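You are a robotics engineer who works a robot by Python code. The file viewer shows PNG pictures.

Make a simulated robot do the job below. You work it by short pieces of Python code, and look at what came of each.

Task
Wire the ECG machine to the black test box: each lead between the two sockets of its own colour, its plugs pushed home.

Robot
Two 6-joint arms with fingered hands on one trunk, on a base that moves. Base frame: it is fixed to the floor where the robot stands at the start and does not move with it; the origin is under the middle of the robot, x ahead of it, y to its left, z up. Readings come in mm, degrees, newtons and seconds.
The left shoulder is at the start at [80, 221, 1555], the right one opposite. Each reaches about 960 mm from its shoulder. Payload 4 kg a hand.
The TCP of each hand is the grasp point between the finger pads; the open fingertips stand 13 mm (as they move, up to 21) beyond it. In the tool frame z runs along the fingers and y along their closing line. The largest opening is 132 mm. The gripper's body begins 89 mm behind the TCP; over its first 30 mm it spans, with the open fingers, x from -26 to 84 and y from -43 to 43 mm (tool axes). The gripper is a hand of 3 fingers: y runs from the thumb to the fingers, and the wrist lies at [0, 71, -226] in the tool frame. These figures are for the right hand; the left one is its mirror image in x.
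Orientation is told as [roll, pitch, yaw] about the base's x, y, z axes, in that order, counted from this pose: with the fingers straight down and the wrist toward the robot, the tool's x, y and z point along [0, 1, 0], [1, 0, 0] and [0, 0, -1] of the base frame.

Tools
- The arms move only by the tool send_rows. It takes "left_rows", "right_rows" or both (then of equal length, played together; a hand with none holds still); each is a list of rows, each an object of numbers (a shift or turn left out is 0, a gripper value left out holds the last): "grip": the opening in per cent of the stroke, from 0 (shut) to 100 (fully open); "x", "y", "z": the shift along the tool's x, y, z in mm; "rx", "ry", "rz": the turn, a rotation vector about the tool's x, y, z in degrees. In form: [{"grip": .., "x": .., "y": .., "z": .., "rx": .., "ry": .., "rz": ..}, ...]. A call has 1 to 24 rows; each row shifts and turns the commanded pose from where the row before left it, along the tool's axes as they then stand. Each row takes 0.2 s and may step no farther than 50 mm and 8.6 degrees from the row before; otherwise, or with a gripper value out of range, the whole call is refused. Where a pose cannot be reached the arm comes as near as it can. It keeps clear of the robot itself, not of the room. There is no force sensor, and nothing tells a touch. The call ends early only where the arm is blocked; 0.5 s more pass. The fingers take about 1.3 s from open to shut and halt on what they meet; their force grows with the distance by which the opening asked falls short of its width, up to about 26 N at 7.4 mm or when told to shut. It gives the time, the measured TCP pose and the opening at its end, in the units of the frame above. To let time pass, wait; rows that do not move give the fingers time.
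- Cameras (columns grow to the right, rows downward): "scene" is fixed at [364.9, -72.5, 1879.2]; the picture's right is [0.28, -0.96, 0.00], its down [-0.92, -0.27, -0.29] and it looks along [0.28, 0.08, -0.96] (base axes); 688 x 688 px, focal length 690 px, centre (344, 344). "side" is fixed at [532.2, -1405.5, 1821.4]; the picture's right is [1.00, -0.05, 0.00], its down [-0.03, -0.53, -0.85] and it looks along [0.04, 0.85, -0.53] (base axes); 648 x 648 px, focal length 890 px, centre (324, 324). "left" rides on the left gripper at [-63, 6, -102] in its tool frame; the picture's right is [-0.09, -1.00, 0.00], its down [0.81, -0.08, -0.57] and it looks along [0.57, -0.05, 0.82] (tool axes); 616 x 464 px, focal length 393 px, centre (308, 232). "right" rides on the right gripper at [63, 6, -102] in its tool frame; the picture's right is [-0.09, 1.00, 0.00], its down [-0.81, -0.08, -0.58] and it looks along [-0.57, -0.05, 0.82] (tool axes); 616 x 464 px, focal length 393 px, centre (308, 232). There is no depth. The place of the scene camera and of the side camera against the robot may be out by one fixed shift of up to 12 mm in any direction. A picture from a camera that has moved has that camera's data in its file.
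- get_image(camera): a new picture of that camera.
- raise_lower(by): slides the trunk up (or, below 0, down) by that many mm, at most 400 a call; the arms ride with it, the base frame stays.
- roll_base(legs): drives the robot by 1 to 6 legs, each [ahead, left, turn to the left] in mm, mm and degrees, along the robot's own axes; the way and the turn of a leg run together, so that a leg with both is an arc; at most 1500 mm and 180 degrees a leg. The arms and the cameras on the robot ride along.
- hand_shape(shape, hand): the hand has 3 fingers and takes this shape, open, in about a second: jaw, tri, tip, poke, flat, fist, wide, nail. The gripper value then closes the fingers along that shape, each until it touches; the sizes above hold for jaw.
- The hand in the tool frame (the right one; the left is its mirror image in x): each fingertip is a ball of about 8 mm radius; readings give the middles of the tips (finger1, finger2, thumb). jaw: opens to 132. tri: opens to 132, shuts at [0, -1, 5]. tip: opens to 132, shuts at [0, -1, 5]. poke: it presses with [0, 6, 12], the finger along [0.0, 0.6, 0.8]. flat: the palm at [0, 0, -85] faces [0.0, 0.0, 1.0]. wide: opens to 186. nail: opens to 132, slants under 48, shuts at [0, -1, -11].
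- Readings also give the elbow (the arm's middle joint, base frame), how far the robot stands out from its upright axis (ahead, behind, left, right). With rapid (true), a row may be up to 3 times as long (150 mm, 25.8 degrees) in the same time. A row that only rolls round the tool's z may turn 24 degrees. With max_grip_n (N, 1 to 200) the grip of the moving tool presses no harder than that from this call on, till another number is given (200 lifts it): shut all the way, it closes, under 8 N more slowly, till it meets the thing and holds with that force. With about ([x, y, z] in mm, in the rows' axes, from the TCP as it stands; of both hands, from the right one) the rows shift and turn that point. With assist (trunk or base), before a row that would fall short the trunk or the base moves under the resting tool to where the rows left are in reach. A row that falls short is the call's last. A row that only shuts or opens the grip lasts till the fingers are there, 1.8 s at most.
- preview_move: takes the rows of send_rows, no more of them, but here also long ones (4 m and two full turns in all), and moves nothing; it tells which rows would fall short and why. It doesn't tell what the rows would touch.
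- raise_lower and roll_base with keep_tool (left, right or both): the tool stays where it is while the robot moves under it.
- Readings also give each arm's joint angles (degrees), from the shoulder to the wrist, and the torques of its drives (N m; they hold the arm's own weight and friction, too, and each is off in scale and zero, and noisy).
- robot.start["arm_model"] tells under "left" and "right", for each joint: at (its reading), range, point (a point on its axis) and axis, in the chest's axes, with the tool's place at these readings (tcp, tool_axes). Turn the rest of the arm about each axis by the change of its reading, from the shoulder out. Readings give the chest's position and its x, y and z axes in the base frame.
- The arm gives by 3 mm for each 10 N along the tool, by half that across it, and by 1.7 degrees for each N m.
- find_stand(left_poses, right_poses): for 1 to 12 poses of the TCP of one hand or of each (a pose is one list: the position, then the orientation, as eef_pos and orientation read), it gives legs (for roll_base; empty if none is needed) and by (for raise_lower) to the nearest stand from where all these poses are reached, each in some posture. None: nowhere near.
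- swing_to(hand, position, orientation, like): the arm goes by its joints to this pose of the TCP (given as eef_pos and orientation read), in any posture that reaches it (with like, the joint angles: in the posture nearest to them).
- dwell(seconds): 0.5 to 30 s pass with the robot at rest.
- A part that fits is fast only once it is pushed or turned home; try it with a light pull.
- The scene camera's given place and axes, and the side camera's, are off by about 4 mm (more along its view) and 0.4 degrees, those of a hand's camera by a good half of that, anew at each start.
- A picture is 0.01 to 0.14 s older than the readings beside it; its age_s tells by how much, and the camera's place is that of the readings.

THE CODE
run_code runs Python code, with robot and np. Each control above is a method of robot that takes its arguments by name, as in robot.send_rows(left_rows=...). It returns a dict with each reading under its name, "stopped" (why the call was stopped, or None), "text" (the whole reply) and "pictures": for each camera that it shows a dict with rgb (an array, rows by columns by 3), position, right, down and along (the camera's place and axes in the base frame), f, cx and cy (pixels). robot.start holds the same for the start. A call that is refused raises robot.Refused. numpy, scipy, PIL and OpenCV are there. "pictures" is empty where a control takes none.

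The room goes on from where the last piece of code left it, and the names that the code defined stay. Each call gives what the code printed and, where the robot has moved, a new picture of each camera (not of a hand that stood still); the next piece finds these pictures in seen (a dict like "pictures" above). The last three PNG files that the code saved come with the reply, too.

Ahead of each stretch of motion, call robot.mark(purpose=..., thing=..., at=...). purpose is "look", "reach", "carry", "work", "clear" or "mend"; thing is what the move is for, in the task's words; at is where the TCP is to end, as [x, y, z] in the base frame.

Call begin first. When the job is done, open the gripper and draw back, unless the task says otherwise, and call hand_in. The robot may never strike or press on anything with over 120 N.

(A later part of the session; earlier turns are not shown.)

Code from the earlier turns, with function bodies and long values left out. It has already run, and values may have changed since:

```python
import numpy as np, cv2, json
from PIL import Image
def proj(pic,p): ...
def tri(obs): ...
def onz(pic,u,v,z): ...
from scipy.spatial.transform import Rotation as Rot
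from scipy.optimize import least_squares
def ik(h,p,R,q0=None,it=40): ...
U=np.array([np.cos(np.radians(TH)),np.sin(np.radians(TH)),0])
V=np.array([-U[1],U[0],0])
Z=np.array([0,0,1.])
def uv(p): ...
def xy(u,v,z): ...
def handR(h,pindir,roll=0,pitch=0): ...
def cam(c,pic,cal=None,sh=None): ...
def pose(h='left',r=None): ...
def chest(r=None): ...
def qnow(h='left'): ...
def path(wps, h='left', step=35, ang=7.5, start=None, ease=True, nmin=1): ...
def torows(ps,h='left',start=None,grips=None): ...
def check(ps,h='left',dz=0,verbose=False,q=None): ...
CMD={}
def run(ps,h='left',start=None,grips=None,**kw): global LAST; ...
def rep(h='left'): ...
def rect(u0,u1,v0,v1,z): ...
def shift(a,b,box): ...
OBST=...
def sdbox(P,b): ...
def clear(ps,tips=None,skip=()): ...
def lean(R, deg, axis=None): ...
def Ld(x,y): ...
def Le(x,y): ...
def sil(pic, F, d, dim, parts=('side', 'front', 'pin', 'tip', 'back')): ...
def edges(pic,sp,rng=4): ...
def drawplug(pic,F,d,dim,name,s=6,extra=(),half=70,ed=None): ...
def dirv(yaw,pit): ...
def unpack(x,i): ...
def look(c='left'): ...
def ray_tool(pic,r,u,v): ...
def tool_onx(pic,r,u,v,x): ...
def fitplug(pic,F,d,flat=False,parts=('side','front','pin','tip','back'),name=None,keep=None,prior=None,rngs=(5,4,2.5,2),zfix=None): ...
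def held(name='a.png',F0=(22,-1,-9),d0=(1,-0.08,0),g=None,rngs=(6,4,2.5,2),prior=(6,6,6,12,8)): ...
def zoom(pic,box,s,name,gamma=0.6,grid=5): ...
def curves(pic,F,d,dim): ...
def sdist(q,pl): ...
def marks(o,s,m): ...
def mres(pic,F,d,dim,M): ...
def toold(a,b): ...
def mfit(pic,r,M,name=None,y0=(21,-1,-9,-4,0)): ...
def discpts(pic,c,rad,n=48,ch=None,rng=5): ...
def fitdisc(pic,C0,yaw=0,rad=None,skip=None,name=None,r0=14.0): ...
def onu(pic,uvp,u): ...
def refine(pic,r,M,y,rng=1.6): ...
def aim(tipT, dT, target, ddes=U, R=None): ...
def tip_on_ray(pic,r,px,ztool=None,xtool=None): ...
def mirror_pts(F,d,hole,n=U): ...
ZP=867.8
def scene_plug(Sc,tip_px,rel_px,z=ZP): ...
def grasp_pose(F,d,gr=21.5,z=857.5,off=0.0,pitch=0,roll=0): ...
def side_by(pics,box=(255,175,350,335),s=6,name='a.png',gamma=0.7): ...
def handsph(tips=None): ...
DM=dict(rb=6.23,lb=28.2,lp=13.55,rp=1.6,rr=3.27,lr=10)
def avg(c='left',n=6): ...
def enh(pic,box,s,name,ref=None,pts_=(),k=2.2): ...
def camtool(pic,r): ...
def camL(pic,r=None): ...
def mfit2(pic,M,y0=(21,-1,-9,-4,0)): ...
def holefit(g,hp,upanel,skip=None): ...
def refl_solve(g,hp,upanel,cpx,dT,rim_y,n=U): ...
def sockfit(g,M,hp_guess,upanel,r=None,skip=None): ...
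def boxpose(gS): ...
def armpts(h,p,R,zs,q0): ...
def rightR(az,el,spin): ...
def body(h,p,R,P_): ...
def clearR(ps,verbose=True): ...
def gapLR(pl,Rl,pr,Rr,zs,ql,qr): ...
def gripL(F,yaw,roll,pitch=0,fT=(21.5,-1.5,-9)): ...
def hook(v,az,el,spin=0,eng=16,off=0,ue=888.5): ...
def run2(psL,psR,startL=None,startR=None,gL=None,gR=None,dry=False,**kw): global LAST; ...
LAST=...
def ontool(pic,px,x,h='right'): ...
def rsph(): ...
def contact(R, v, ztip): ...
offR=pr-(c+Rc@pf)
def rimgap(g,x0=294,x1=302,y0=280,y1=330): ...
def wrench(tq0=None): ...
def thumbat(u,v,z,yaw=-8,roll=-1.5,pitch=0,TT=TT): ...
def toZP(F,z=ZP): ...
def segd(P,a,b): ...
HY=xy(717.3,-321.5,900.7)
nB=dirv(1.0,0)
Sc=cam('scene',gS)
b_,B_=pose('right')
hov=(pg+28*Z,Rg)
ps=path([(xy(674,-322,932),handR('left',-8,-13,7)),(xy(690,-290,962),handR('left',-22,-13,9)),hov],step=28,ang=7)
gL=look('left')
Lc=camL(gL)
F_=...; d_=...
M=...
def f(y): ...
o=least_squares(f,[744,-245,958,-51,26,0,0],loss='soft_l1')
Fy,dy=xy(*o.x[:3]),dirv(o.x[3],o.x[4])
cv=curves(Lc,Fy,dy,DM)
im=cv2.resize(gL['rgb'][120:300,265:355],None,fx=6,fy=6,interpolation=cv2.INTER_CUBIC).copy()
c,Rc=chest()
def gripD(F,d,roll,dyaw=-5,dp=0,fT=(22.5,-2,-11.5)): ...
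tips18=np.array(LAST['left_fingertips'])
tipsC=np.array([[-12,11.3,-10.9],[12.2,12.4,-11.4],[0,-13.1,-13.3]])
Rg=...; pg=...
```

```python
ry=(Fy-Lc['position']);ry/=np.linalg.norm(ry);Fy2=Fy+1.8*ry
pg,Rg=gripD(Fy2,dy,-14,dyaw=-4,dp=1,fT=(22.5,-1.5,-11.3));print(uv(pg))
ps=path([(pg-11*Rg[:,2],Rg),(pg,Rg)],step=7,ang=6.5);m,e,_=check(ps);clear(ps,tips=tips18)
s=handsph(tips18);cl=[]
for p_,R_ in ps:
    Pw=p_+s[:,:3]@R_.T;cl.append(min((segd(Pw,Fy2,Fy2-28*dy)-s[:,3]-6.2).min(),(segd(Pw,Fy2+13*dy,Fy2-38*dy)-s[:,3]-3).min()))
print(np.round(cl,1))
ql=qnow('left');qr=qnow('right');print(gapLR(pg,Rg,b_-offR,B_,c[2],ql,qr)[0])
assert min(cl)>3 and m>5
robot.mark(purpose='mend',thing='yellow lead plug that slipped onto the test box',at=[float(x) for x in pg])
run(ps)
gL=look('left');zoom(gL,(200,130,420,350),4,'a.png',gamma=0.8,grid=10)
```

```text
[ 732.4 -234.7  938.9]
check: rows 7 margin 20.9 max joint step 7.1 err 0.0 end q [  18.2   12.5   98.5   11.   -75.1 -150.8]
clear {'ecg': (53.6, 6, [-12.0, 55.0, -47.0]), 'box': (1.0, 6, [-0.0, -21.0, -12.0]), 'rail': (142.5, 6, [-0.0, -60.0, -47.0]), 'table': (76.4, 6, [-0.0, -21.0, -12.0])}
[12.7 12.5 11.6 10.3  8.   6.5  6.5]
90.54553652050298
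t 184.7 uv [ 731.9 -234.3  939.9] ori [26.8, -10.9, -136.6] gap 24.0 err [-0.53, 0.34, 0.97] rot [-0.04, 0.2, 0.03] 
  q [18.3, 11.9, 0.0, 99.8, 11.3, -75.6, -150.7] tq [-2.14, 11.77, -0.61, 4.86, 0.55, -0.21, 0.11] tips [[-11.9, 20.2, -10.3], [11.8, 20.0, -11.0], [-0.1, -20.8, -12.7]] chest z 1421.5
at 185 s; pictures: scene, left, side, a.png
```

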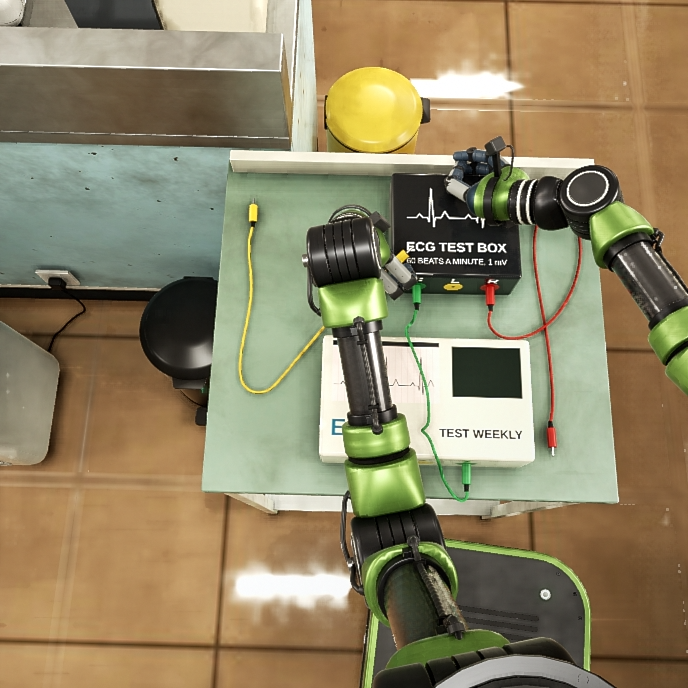

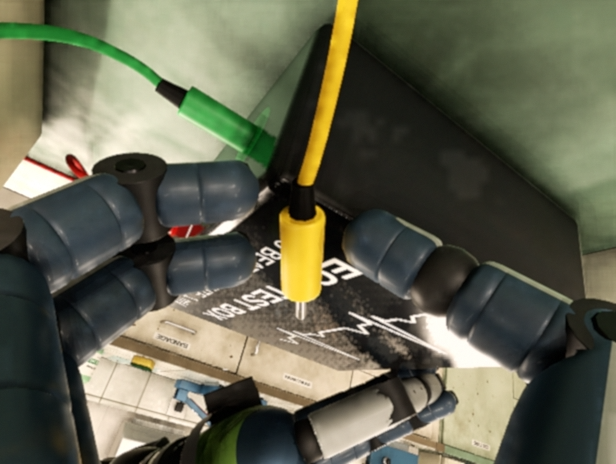

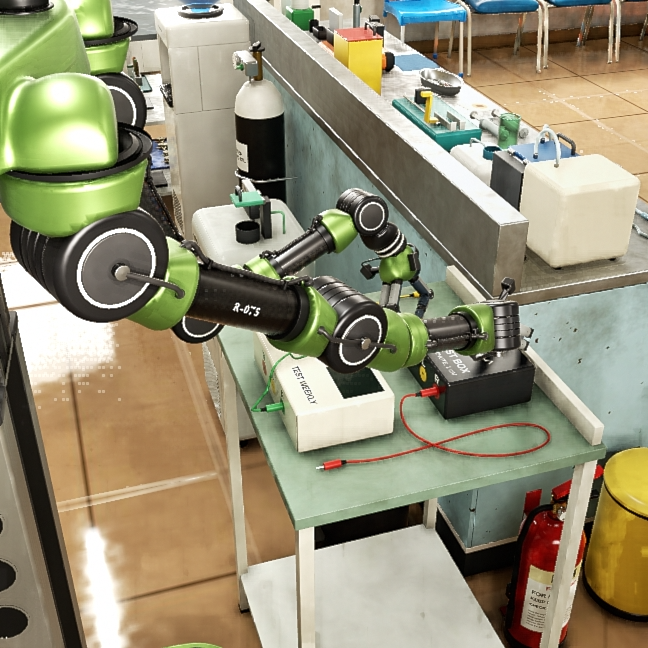

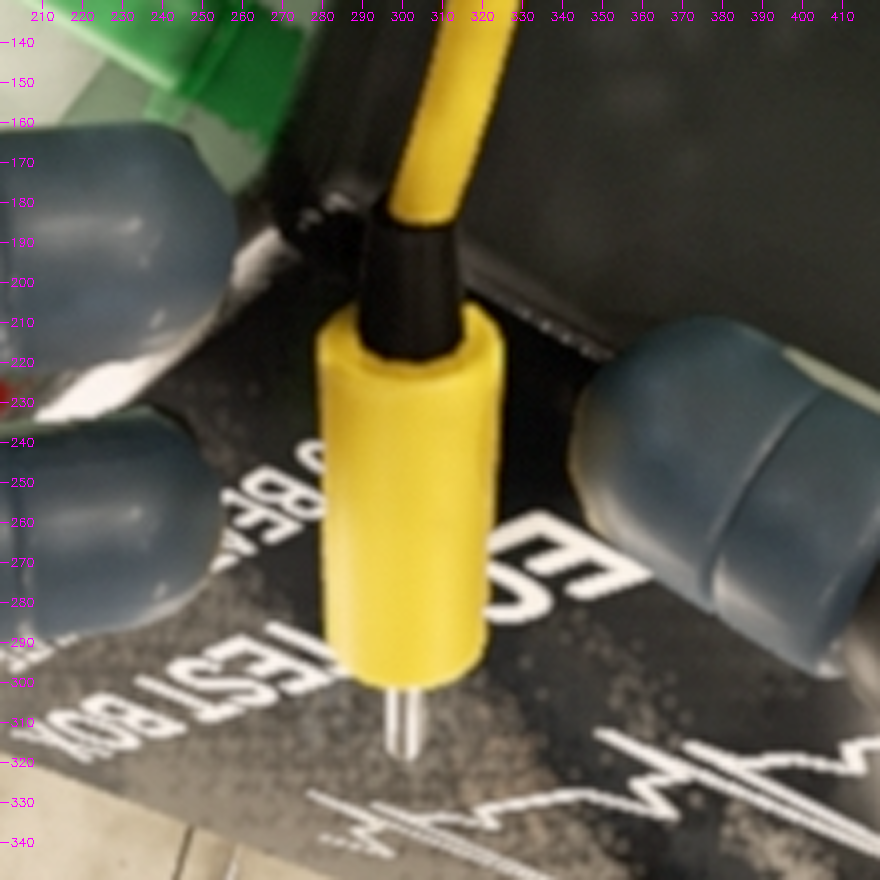

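```python
M1=M;Lc1=Lc
M=marks((200,130),4,{'L':[(317,380),(321,500),(326,630)],'R':[(503,380),(497,500),(488,630)],'front':[(362,683),(405,689),(450,683),(478,663)],'back':[(338,312),(482,308)],'rel':[(410,360)],'pL':[(386,710),(386,735)],'pR':[(422,710),(422,735)],'tip':[(403,762)]})
yF,cpx=mfit2(gL,M,y0=(22,-1,-11,-4,0))
Lc=camL(gL);p,R=pose()
def f(y):
    F,d=xy(*y[:3]),dirv(y[3],y[4]);dim=dict(DM);dim['rb']+=y[8]
    return np.r_[np.array(mres(Lc,F,d,dim,M))/0.5,np.array(mres(Lc1,F+y[5:8],d,dim,M1))/0.5,y[5:8]/1.2,y[8]/0.15]
o=least_squares(f,[744,-245,958,-51,24,0,0,0,0],loss='soft_l1');print(np.round(o.x,2).tolist(),np.sqrt(np.mean(o.fun**2)))
F,d=xy(*o.x[:3]),dirv(o.x[3],o.x[4]);print('front in tool',R.T@(F-p),'at x=6',R.T@(F-16*d-p),np.round(R.T@d,3).tolist())
```

```text
front(tool) yaw pitchdown [ 22.   -2.2 -10.4  -4.1   1.2] rms 0.40 | pin centre uv [ 750.9 -253.2  963.2] px [300.6 314.9] dir yaw -51.7 up 24.2
[744.6, -245.48, 957.94, -51.44, 24.77, -0.88, 0.55, 1.35, 0.12] 0.757151200733603
front in tool [22.7 -2.3 -9.6] at x=6 [ 6.7 -1.1 -9.8] [0.997, -0.072, 0.01]
at 185 s; pictures: none, as the robot has not moved
```

```python
pg,Rg=CMD['left'];pg2=pg+1.5*Rg[:,2]
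robot.mark(purpose='mend',thing='yellow lead plug that slipped onto the test box',at=[float(x) for x in pg2+15*Z])
run([(pg2,Rg),(pg2,Rg),(pg2+4*Z,Rg),(pg2+10*Z,Rg),(pg2+15*Z,Rg)],start=CMD['left'],grips=[None,0,None,None,None],max_grip_n=5)
gL=look('left');zoom(gL,(232,145,392,335),5,'c.png',gamma=0.8,grid=10)
```

```text
t 187.5 uv [ 732.1 -236.5  953.2] ori [26.8, -10.9, -136.6] gap 7.9 err [-0.36, -1.09, 0.59] rot [-0.04, 0.2, 0.03] 
  q [18.2, 12.4, 0.0, 101.4, 11.1, -77.7, -150.2] tq [-0.98, 14.75, -0.53, 6.59, 0.41, 0.13, 0.11] tips [[-12.6, 13.2, -10.9], [11.3, 10.5, -11.0], [0.6, -11.1, -12.8]] chest z 1421.4
at 188 s; pictures: scene, left, side, c.png
```

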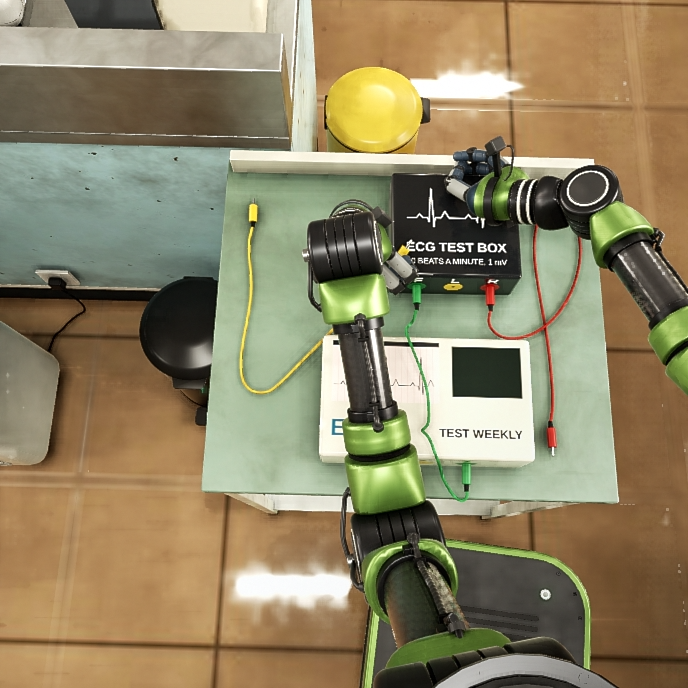

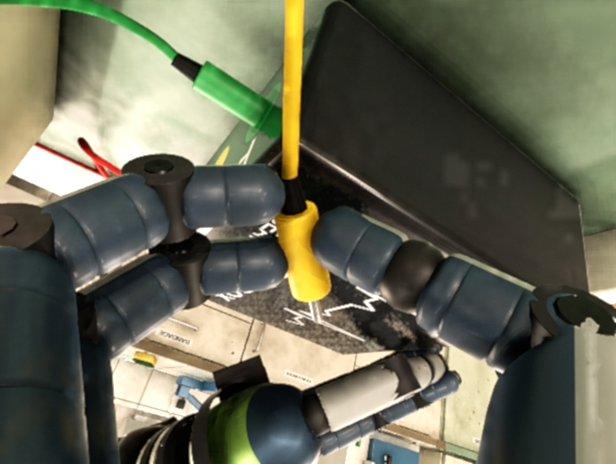

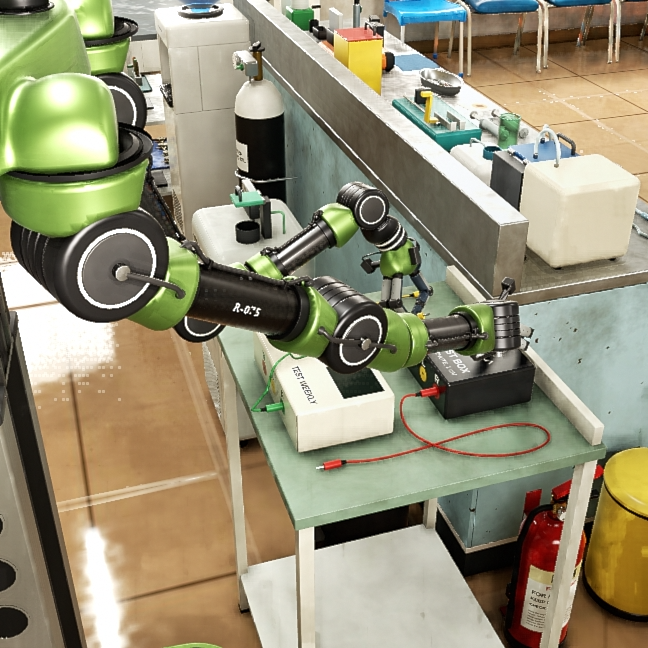

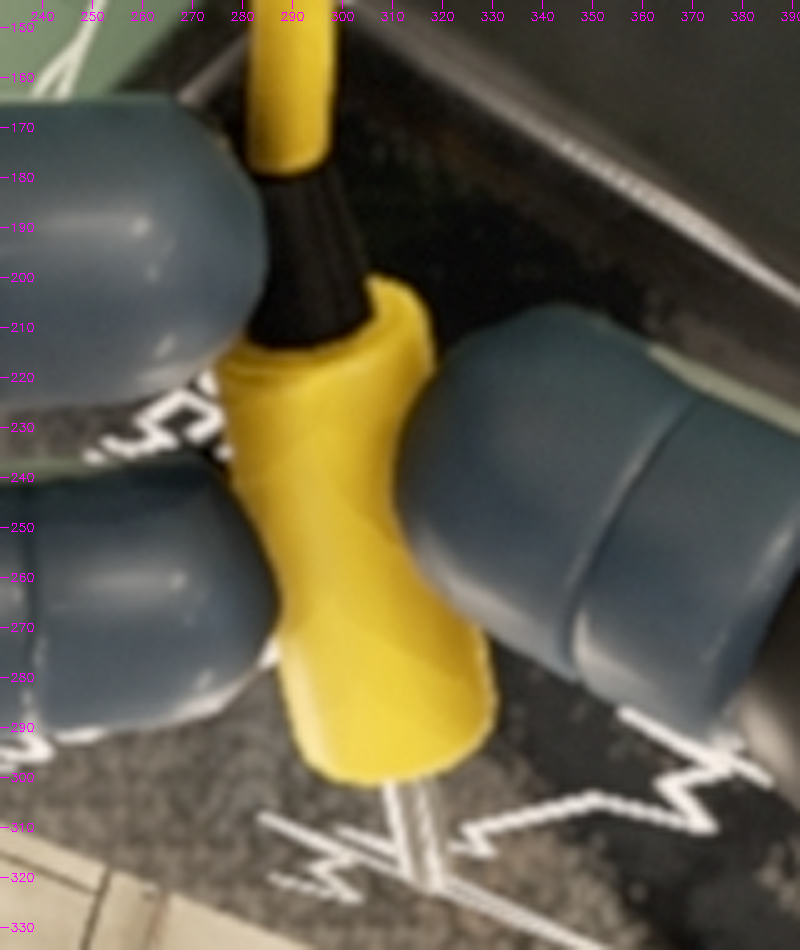

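```python
ga=avg('left',6);gA=dict(ga);gA['rgb']=ga['rgb'].astype(np.uint8)
zoom(gA,(245,160,365,330),6,'a.png',gamma=0.7,grid=10)
M=marks((232,145),5,{'L':[(216,385),(285,685),(294,725)],'R':[(433,340),(486,635),(494,680)],'front':[(310,765),(365,786),(430,780),(480,745)],'back':[(390,277),(418,292)],'rel':[(305,349)],'pL':[(385,800),(396,850)],'pR':[(432,795),(441,845)]})
yF,cpx=mfit2(gL,M,y0=(22,-4,-11,-13,0))
p,R=pose();Lc=camL(gL)
for t in LAST['left_fingertips']: print(t,proj(Lc,p+R@np.array(t)))
```

```text
front(tool) yaw pitchdown [ 21.6  -5.2 -10.9 -14.4  -5.2] rms 0.40 | pin centre uv [ 755.  -251.4  976.8] px [316.4 318.5] dir yaw -38.6 up 27.3
[-12.6, 13.2, -10.9] [252.4 187.1]
[11.3, 10.5, -11.0] [260.6 260.3]
[0.6, -11.1, -12.8] [339.7 240.1]
at 191 s; pictures: a.png
```

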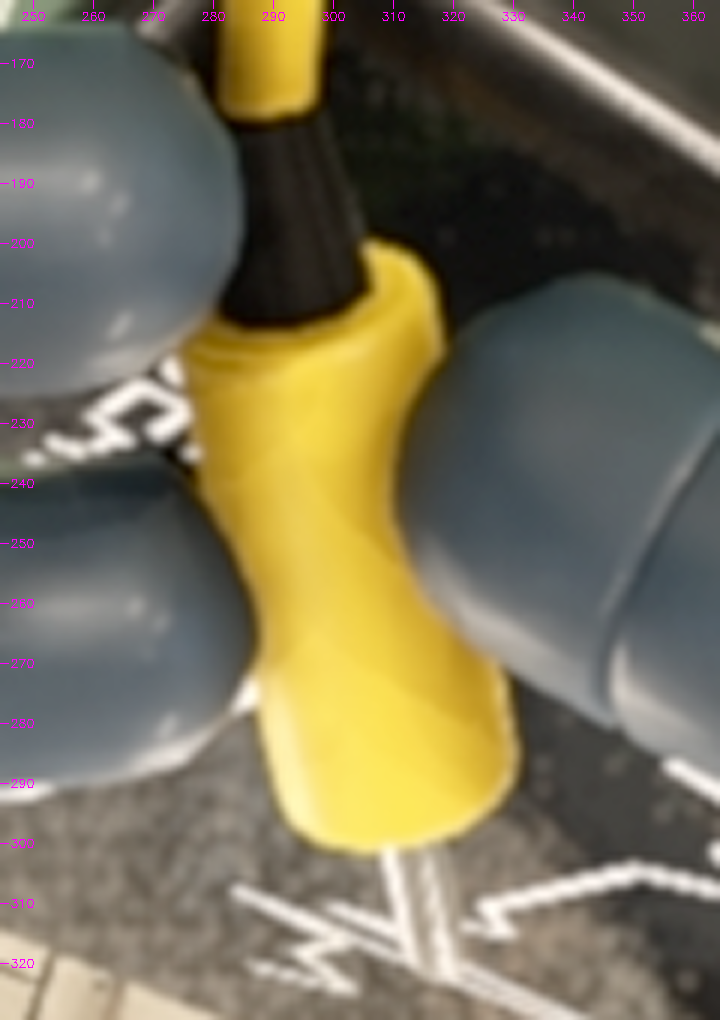

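```python
dT=toold(yF[3],yF[4]);cT=yF[:3]+11.95*dT
c,Rc=chest();b_,B_=pose('right')
OBST['gplug']=(679,717,-273,-259,894,907.5);OBST['rplug']=(680,718,-383,-369,894,907.5)
for dd in (dirv(1,0),dirv(3,2)):
  for roll in (-8,-12):
    pre,Rpre=aim(cT,dT,HY-10.5*nB,dd,handR('left',-12,roll,-3))
    g,ql,ml,e1,qr,mr,e2=gapLR(pre+18*U,Rpre,b_-offR,B_,c[2],np.array([-5,14,93,-29,-108,-93.]),qnow('right'));print(roll,uv(pre),'gap %.0f'%g,ql.round(),'m %.1f'%ml)
    clear([(pre,Rpre),(pre+18*nB,Rpre)],skip=('rail','table'))
pre,Rpre=aim(cT,dT,HY-10.5*nB,dirv(2,1.5),handR('left',-12,-10,-3))
wps=[(xy(715,-255,962),handR('left',-38,-13,16)),(xy(682,-298,958),handR('left',-20,-13,8)),(xy(669,-322,932),handR('left',-14,-12,3)),(pre,Rpre)]
ps=path(wps,step=20,ang=6);check(ps);clear(ps)
for a,A in ps: print(uv(a),'pin',uv(a+A@cT))
print(robot.preview_move(left_rows=torows(ps))['text'])
```

```text
-8 [ 671.8 -323.   891.9] gap 11 [  -7.   18.   87.  -33. -104. -101.] m 10.6
clear {'ecg': (17.7, 0, [-13.0, 50.0, -47.0]), 'box': (-2.1, 1, [1.0, -52.0, -47.0]), 'gplug': (7.1, 1, [1.0, -35.0, -34.0]), 'rplug': (8.7, 0, [11.0, 31.0, -22.0])}
-12 [ 671.8 -323.6  892. ] gap 25 [  -5.   17.   88.  -29. -104. -101.] m 11.2
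clear {'ecg': (17.7, 0, [-13.0, 50.0, -47.0]), 'box': (-2.0, 1, [1.0, -52.0, -47.0]), 'gplug': (4.0, 1, [1.0, -43.0, -40.0]), 'rplug': (10.8, 0, [11.0, 31.0, -22.0])}
-8 [ 672.2 -324.3  890.7] gap 13 [  -7.   17.   88.  -34. -104.  -98.] m 10.9
clear {'ecg': (17.6, 0, [-13.0, 50.0, -47.0]), 'box': (0.9, 1, [1.0, -52.0, -47.0]), 'gplug': (6.8, 1, [1.0, -43.0, -40.0]), 'rplug': (7.3, 0, [11.0, 31.0, -22.0])}
-12 [ 672.2 -324.8  890.7] gap 26 [  -5.   16.   89.  -30. -103.  -98.] m 11.7
clear {'ecg': (17.4, 0, [-13.0, 50.0, -47.0]), 'box': (0.8, 1, [1.0, -52.0, -47.0]), 'gplug': (3.4, 1, [1.0, -43.0, -40.0]), 'rplug': (9.3, 0, [11.0, 31.0, -22.0])}
check: rows 12 margin 8.1 max joint step 6.2 err 0.0 end q [  -6.6   13.9   92.3  -31.7 -104.7  -99.5]
clear {'ecg': (16.1, 10, [-13.0, 44.0, -38.0]), 'box': (13.4, 0, [-13.0, 13.0, -11.0]), 'rail': (158.7, 0, [1.0, -52.0, -47.0]), 'table': (32.8, 11, [1.0, -11.0, -13.0]), 'gplug': (5.3, 11, [1.0, -43.0, -40.0]), 'rplug': (8.9, 11, [11.0, 31.0, -22.0])}
[ 731.5 -236.9  955.2] pin [ 755.5 -251.1  978.1]
[ 728.5 -240.   958.5] pin [ 754.6 -252.5  980.1]
[ 723.6 -245.3  960.8] pin [ 751.6 -255.9  981. ]
[ 717.7 -251.9  961.9] pin [ 747.3 -260.5  980.7]
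[ 710.2 -260.7  961.8] pin [ 741.2 -266.9  979.3]
[ 698.4 -275.3  960.9] pin [ 730.5 -278.9  977. ]
[ 686.5 -291.2  959.1] pin [ 719.4 -292.2  973.9]
[ 677.  -306.4  953.8] pin [ 710.5 -305.4  967.2]
[ 670.3 -319.   940. ] pin [ 704.2 -317.   952.3]
[ 669.1 -323.   920.8] pin [ 703.4 -320.5  931.8]
[ 670.5 -323.9  900.9] pin [ 705.1 -321.5  911. ]
[ 672.1 -323.9  891. ] pin [ 706.8 -321.7  900.7]
every row is in reach
left fingertips at the last pose, as now bent (base frame): [[720.0, -155.0, 903.0], [744.0, -152.0, 903.0], [731.0, -131.0, 901.0]]
at 194 s; pictures: scene, side
```

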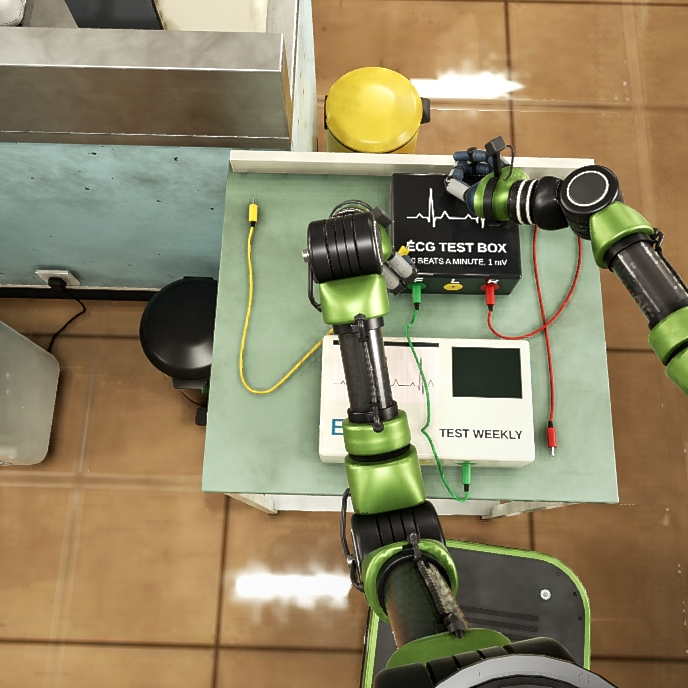

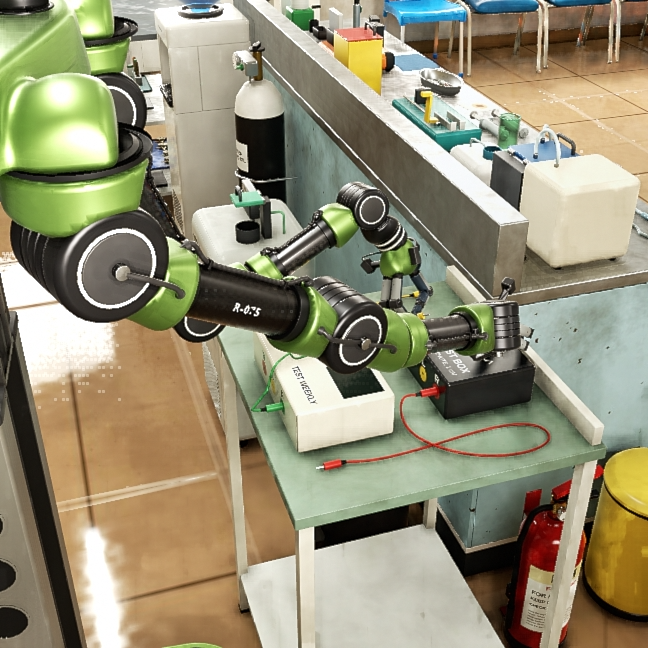

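```python
pre,Rpre=aim(cT,dT,HY-9.5*nB,dirv(3,2),handR('left',-12,-11,-3))
ps=path(wps[:-1]+[(pre,Rpre)],step=19,ang=6);check(ps)
robot.mark(purpose='carry',thing='yellow lead plug to the test box',at=[float(x) for x in pre])
run(ps)
gL=look('left');zoom(gL,(255,165,375,385),5,'c.png',gamma=0.8,grid=10)
```

```text
check: rows 13 margin 7.8 max joint step 5.8 err 0.0 end q [  -6.2   13.7   92.6  -30.8 -104.6  -98.5]
t 197.4 uv [ 672.9 -324.8  890.1] ori [-0.5, -10.5, -87.4] gap 3.3 err [-0.37, -0.11, -0.62] rot [-0.13, 0.05, 0.0] 
  q [-6.1, 12.9, 0.0, 93.9, -30.6, -104.8, -98.5] tq [-1.58, 13.69, -0.74, 5.69, -0.19, -0.17, 0.05] tips [[-12.3, 10.9, -11.4], [12.3, 7.1, -11.8], [0.1, -8.3, -12.7]] chest z 1420.1
at 198 s; pictures: scene, left, side, c.png
```

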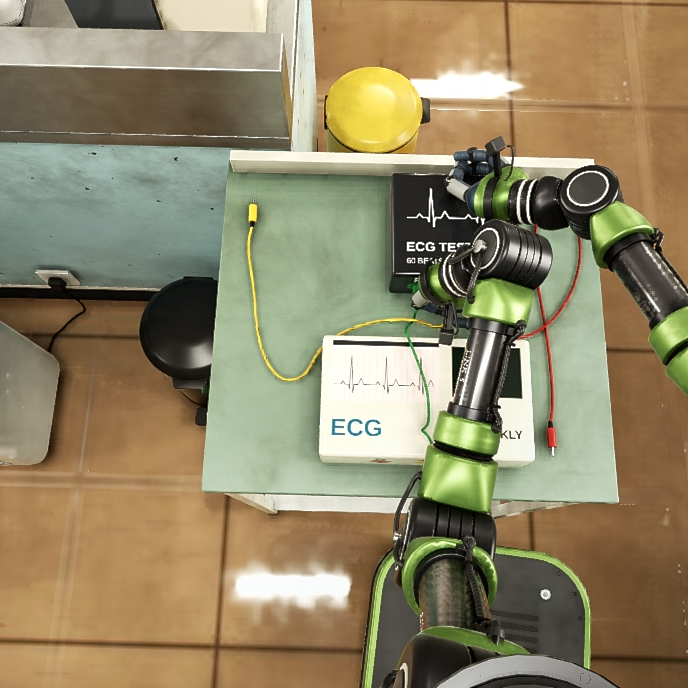

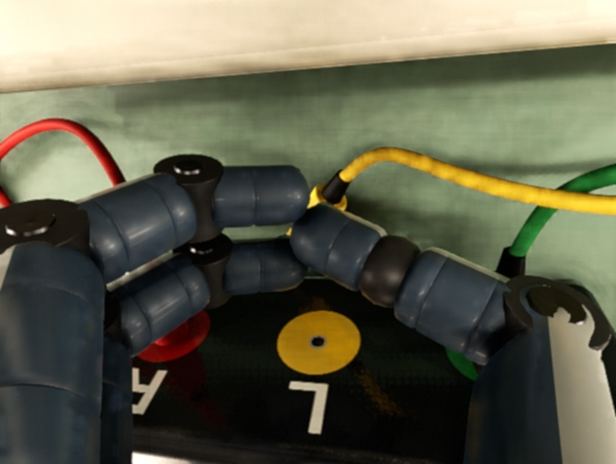

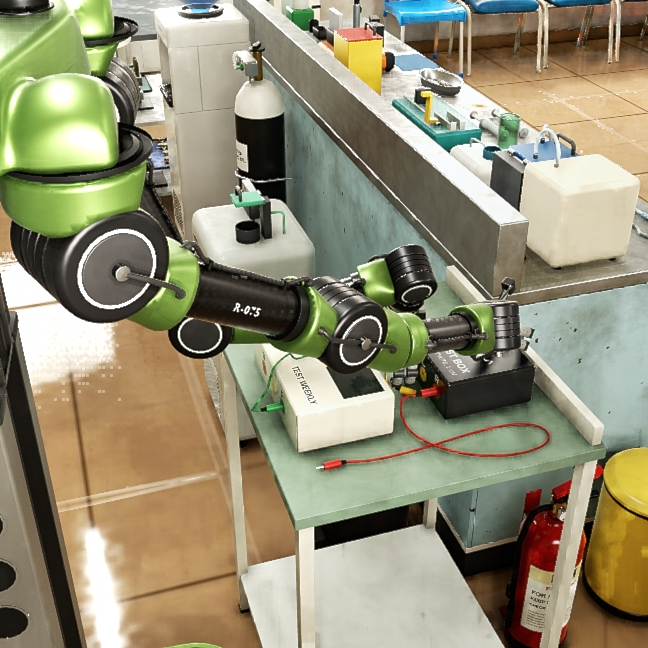

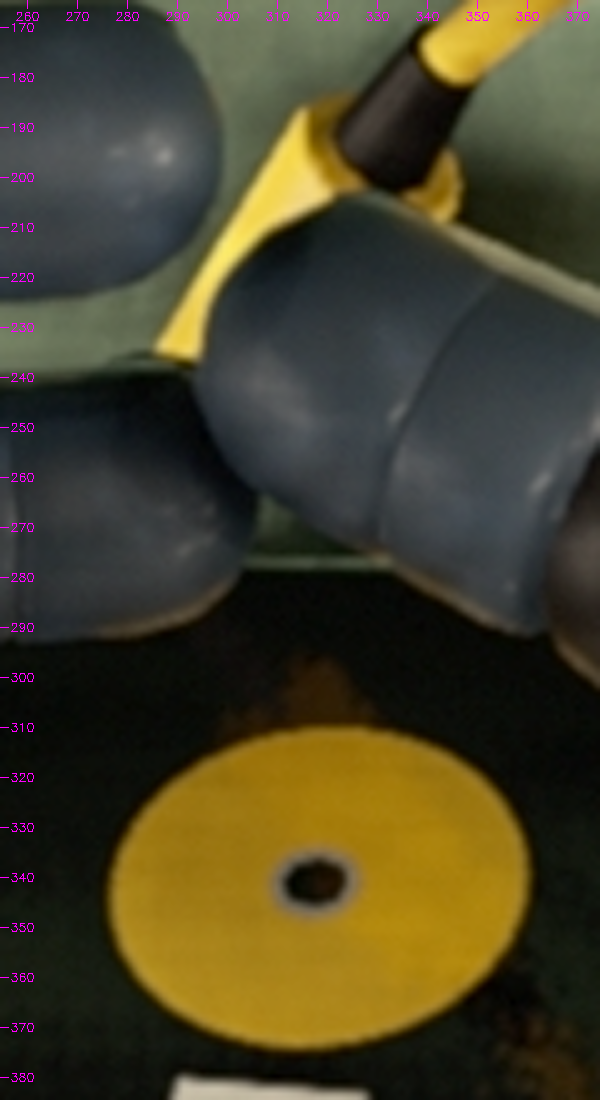

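```python
ga=avg('left',6);gA=dict(ga);gA['rgb']=ga['rgb'].astype(np.uint8)
zoom(gA,(0,0,616,464),2,'a.png',gamma=0.75,grid=20)
gs=avg('scene',6);gS=dict(gs);gS['rgb']=gs['rgb'].astype(np.uint8)
zoom(gS,(230,180,560,410),3.6,'b.png',gamma=0.8,grid=10)
gd=avg('side',6);gD=dict(gd);gD['rgb']=gd['rgb'].astype(np.uint8)
zoom(gD,(370,345,460,425),11,'c.png',gamma=0.7,grid=5)
```

```text
at 205 s; pictures: a.png, b.png, c.png
```

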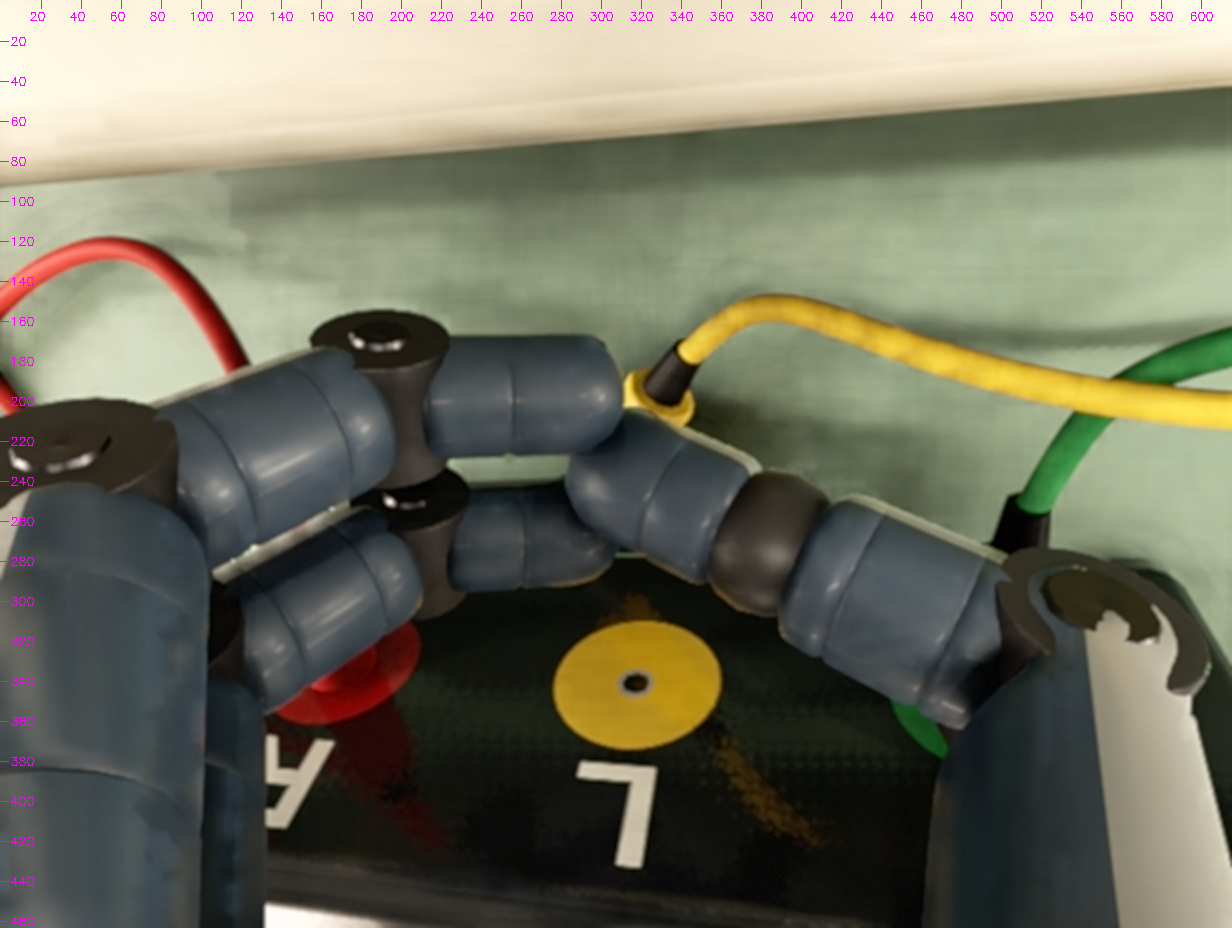

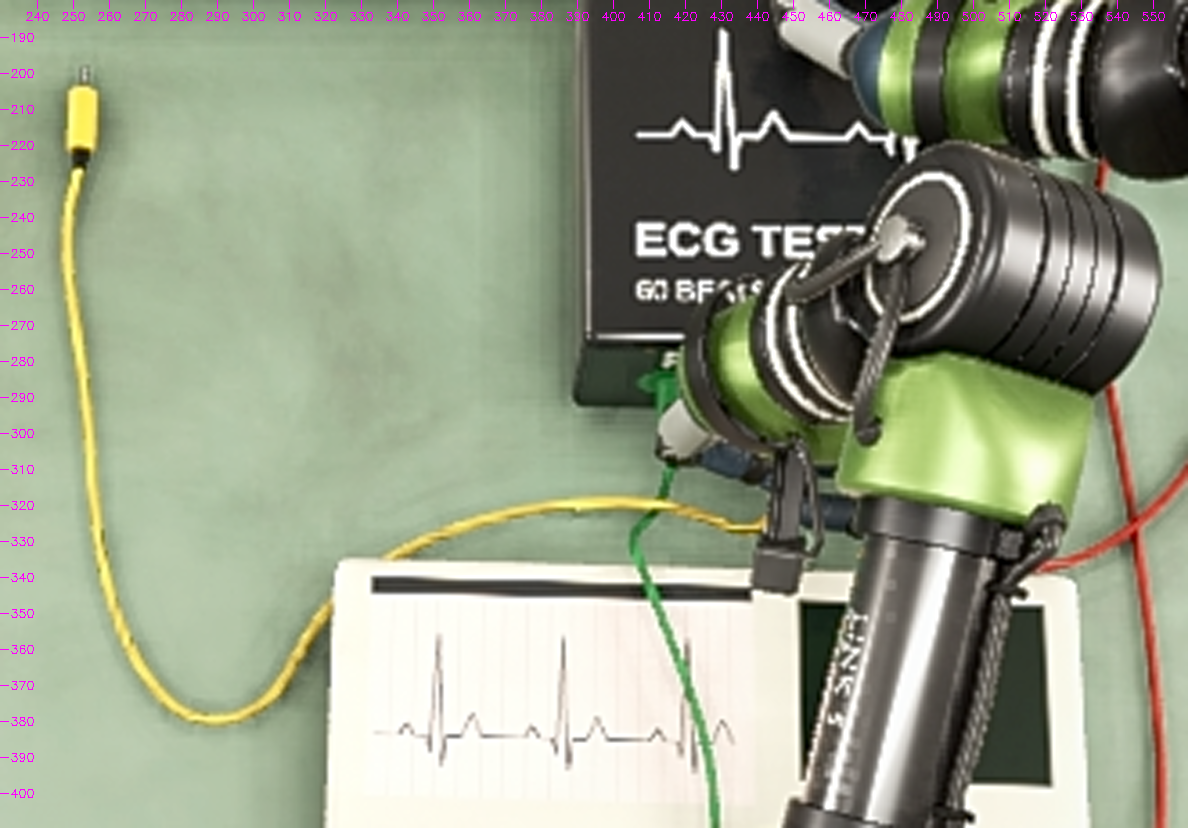

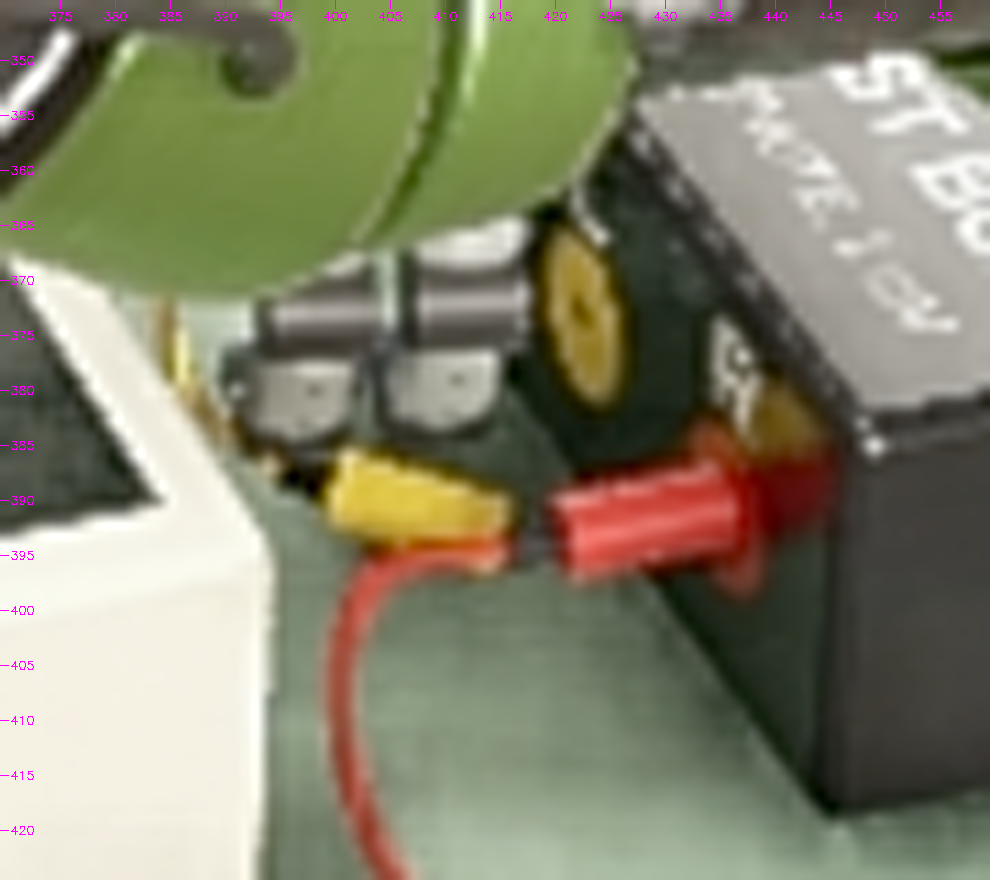

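```python
Lc=camL(gA);Sc=cam('scene',gS);Dc=cam('side',gD)
x,r=tri([(Lc,331,197.5),(Dc,400.5,389)]);print('rear',uv(x),r,'on table',uv(onz(Lc,331,197.5,ZP)),uv(onz(Dc,400.5,389,ZP)),'front side',uv(onz(Dc,415.3,393,ZP)))
print('red rear check',uv(onz(Dc,420.5,393.2,900.8)))
Lg=camL(gL)
M=marks((255,165),5,{'L':[(296,125),(230,228),(160,342)],'back':[(340,97),(460,185)],'rel':[(385,190)],'R':[(458,215)]})
def f(y): return np.r_[np.array(mres(Lg,xy(*y[:3]),dirv(y[3],y[4]),DM,M))/0.5,(y[2]-ZP)/0.3,y[4]/4]
o=least_squares(f,[700,-335,ZP,-35,0],loss='soft_l1');print(o.x,np.sqrt(np.mean(o.fun**2)));Fq,dq=xy(*o.x[:3]),dirv(o.x[3],o.x[4]);print('rear',uv(Fq-28.2*dq),'tail',uv(Fq-38*dq))
# cord: scene polyline against left-camera points
sp=np.array([(442,325.5),(434,326),(426,323.5),(418,321),(410,319.6),(400,319),(388,319.5),(375,321.5),(360,325.5),(348,329.5),(337,334.5)])
ss=np.linspace(0,len(sp)-1,300);spi=np.c_[np.interp(ss,range(len(sp)),sp[:,0]),np.interp(ss,range(len(sp)),sp[:,1])]
for px in [(385,153),(420,160),(460,174),(500,187),(557,199),(610,205)]:
    best=None
    for z in np.arange(864,940,0.5):
        P_=onz(Lc,*px,z);dmin=np.linalg.norm(spi-proj(Sc,P_),axis=1).min()
        if best is None or dmin<best[0]: best=(dmin,P_)
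    print(px,uv(best[1]),round(best[0],2),proj(Sc,best[1]))
# cord width in the left picture gives its distance too
for xx in (400,460,520,600):
    col=gA['rgb'][130:230,xx].astype(float);ye=(col[:,0]-col[:,2]>110)&(col[:,0]>170)&(col[:,1]<col[:,0]);print(xx,ye.sum())
print('green cord',[uv(onz(Sc,*q,z)).round().tolist() for q,z in [((414,317),902),((411,321),907),((406,328),925),((407,335),947)]])
```

```text
rear [ 678.2 -318.6  870.5] [0.8 0.8] on table [ 680.5 -319.1  867.8] [ 678.7 -315.6  867.8] front side [ 699.3 -334.9  867.8]
red rear check [ 688.9 -378.7  900.8]
[ 701.2 -333.9  867.8  -34.    -7.5] 0.7126936991878421
rear [ 678.  -318.3  871.5] tail [ 670.  -312.8  872.8]
(385, 153) [ 659.4 -300.1  881. ] 0.05 [436.6 325.9]
(420, 160) [ 650.2 -292.2  908.5] 0.01 [433.7 325.9]
(460, 174) [ 644.8 -287.1  927.5] 0.02 [431.9 325.3]
(500, 187) [ 642.2 -283.5  937.5] 0.06 [430.2 324.8]
(557, 199) [ 646.6 -274.2  933. ] 0.02 [423.3 322.7]
(610, 205) [ 652.2 -262.8  925. ] 0.04 [414.7 320.5]
400 11
460 14
520 16
600 17
green cord [[665.0, -264.0, 902.0], [657.0, -259.0, 907.0], [640.0, -250.0, 925.0], [623.0, -250.0, 947.0]]
at 205 s; pictures: none, as the robot has not moved
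```

```python
def jawsph(gap):
    o=gap/2+8;s=[]
    for x,sg,tip,dip,pip in ((12,1,(o,5),(o+16,-11),(o*0.85+31,-41)),(-12,1,(o,5),(o+16,-11),(o*0.85+31,-41)),(0,-1,(o,3),(o+11,-13),(o*0.85+31,-39))):
        for a,c_,ra,rc in ((tip,dip,8,9.5),(dip,pip,10,11.5),(pip,(30,-95),11.5,12)):
            for k in np.linspace(0,1,8): s.append([x,sg*(a[0]+(c_[0]-a[0])*k),a[1]+(c_[1]-a[1])*k,ra+(rc-ra)*k])
    for y in(-20,0,20): s.append([0,y,-112,27])
    s+= [[-68,6,-106,19],[-45,6,-115,14],[0,5,-135,48],[0,35,-180,42],[48,0,-120,14]]
    return np.array(s,float)
CAPS={'gplug':(xy(716,-266,900.7),xy(688,-266.3,900.7),6.2),'gcord':(xy(688,-266.3,900.7),xy(660,-262,906),3),'rplug':(xy(718,-376,900.7),xy(690,-376.5,900.7),6.2),'rcord':(xy(690,-376.5,900.7),xy(655,-378,892),3)}
def clearJ(ps,s,caps=None,verbose=True):
    out={}
    for i,(p,R) in enumerate(ps):
        Pw=p+s[:,:3]@R.T;Pu=np.c_[Pw@U,Pw@V,Pw[:,2]]
        ds={k:sdbox(Pu,OBST[k])-s[:,3] for k in ('ecg','box','table')}
        for k,(a,b,r) in (CAPS if caps is None else caps).items(): ds[k]=segd(Pw,a,b)-r-s[:,3]
        for k,d in ds.items(): out[k]=min(out.get(k,99),round(float(d.min()),1))
    if verbose: print(out)
    return out
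c,Rc=chest();b_,B_=pose('right')
dqf=dirv(-34,0)
for yaw in (-20,-28,-34):
  for roll in (0,-5):
    R=handR('left',yaw,roll,0);m_=Fq-20*dqf;m_[2]=871.0;p=m_-R@np.array([0,0,4.5])
    g,ql,ml,e1,qr,mr,e2=gapLR(p,R,b_-offR,B_,c[2],qnow('left'),qnow('right'));print(yaw,roll,uv(p),'gap %.0f m %.0f'%(g,ml),end=' ');clearJ([(p,R)],jawsph(22))
up=(xy(679,-323,976),handR('left',-28,-6,5))
ps=path([(xy(673,-324,915),handR('left',-15,-10,0)),up],step=26,ang=6);check(ps);clear(ps);clearJ([up],jawsph(132))
print([round(gapLR(p,R,b_-offR,B_,c[2],qnow('left'),qnow('right'))[0]) for p,R in ps])
```

```text
-20 0 [ 684.6 -322.7  875.5] gap 6 m 18 {'ecg': 15.5, 'box': 3.8, 'table': 1.5, 'gplug': 0.2, 'gcord': 7.0, 'rplug': -3.4, 'rcord': -2.2}
-20 -5 [ 684.7 -322.3  875.5] gap 17 m 17 {'ecg': 15.6, 'box': 2.5, 'table': 1.8, 'gplug': -4.7, 'gcord': 4.0, 'rplug': -0.8, 'rcord': 1.4}
-28 0 [ 684.6 -322.7  875.5] gap 14 m 22 {'ecg': 15.5, 'box': -2.2, 'table': 1.5, 'gplug': 2.4, 'gcord': 11.9, 'rplug': 1.4, 'rcord': -0.6}
-28 -5 [ 684.8 -322.4  875.5] gap 23 m 22 {'ecg': 15.8, 'box': -3.9, 'table': 1.8, 'gplug': -2.5, 'gcord': 10.2, 'rplug': 2.7, 'rcord': 2.6}
-34 0 [ 684.6 -322.7  875.5] gap 19 m 26 {'ecg': 13.8, 'box': -6.5, 'table': 1.5, 'gplug': 4.5, 'gcord': 16.1, 'rplug': 5.7, 'rcord': 1.1}
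-34 -5 [ 684.8 -322.4  875.5] gap 28 m 25 {'ecg': 16.1, 'box': -8.5, 'table': 1.8, 'gplug': -0.3, 'gcord': 15.0, 'rplug': 6.1, 'rcord': 3.9}
check: rows 5 margin 8.9 max joint step 4.6 err 0.0 end q [  -7.1   13.2  107.7  -32.7 -104.2 -115.9]
clear {'ecg': (19.0, 0, [-12.0, 48.0, -47.0]), 'box': (18.1, 0, [0.0, -50.0, -47.0]), 'rail': (212.5, 0, [48.0, 0.0, -120.0]), 'table': (42.9, 0, [0.0, -8.0, -13.0]), 'gplug': (14.9, 0, [0.0, -32.0, -33.0]), 'rplug': (17.8, 0, [12.0, 28.0, -22.0])}
{'ecg': 24.6, 'box': 16.4, 'table': 96.3, 'gplug': 50.8, 'gcord': 58.9, 'rplug': 74.0, 'rcord': 75.9}
[36, 47, 53, 57, 59]
at 205 s; pictures: none, as the robot has not moved
```

```python
hovJ=(xy(682,-322,922),handR('left',-29,-2,1))
robot.mark(purpose='mend',thing='yellow lead plug that slipped into the gap',at=[float(x) for x in hovJ[0]])
run(ps)
LAST=robot.hand_shape(shape='jaw',hand='left');rep()
ps=[CMD['left']]+path([hovJ],start=CMD['left'],step=16,ang=4)
run(ps,start=CMD['left'],grips=[14]*len(ps),max_grip_n=200)
gL=look('left');zoom(gL,(0,0,616,464),2,'a.png',gamma=0.75,grid=20)
```

```text
t 207.1 uv [ 679.6 -320.3  974.6] ori [4.9, -5.8, -103.2] gap 0.0 err [0.62, 2.75, -1.4] rot [0.22, -0.08, -0.18] 
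  q [-7.0, 12.6, 0.0, 108.4, -32.9, -104.2, -115.9] tq [-0.68, 13.06, -0.77, 5.76, -0.17, 0.11, -0.01] tips [[-12.0, 5.7, -10.2], [12.3, 4.1, -11.4], [-0.1, -3.8, -12.3]] chest z 1420.1
t 208.2 uv [ 679.5 -320.1  974.7] ori [5.0, -5.9, -103.2] gap 131.2 err [0.55, 2.87, -1.3] rot [0.12, 0.02, -0.19] 
  q [-7.0, 12.6, 0.0, 108.4, -32.8, -104.1, -116.0] tq [-1.15, 13.91, -0.51, 5.5, -0.26, -0.02, 0.05] tips [[-12.1, 67.6, 6.6], [11.6, 70.9, 7.3], [0.2, -73.2, 5.0]] chest z 1420.1
t 211.7 uv [ 681.1 -322.4  920.7] ori [1.2, -1.8, -104.4] gap 18.1 err [-0.87, -0.4, -1.3] rot [0.2, 0.2, 0.0] 
  q [-9.6, 11.4, 0.0, 100.2, -37.2, -98.0, -112.8] tq [-0.73, 12.83, -0.59, 5.48, -0.42, 0.07, 0.04] tips [[-12.0, 17.2, 6.1], [11.5, 16.7, 6.2], [-0.2, -18.4, 3.9]] chest z 1420.1
at 212 s; pictures: scene, left, side, a.png
```

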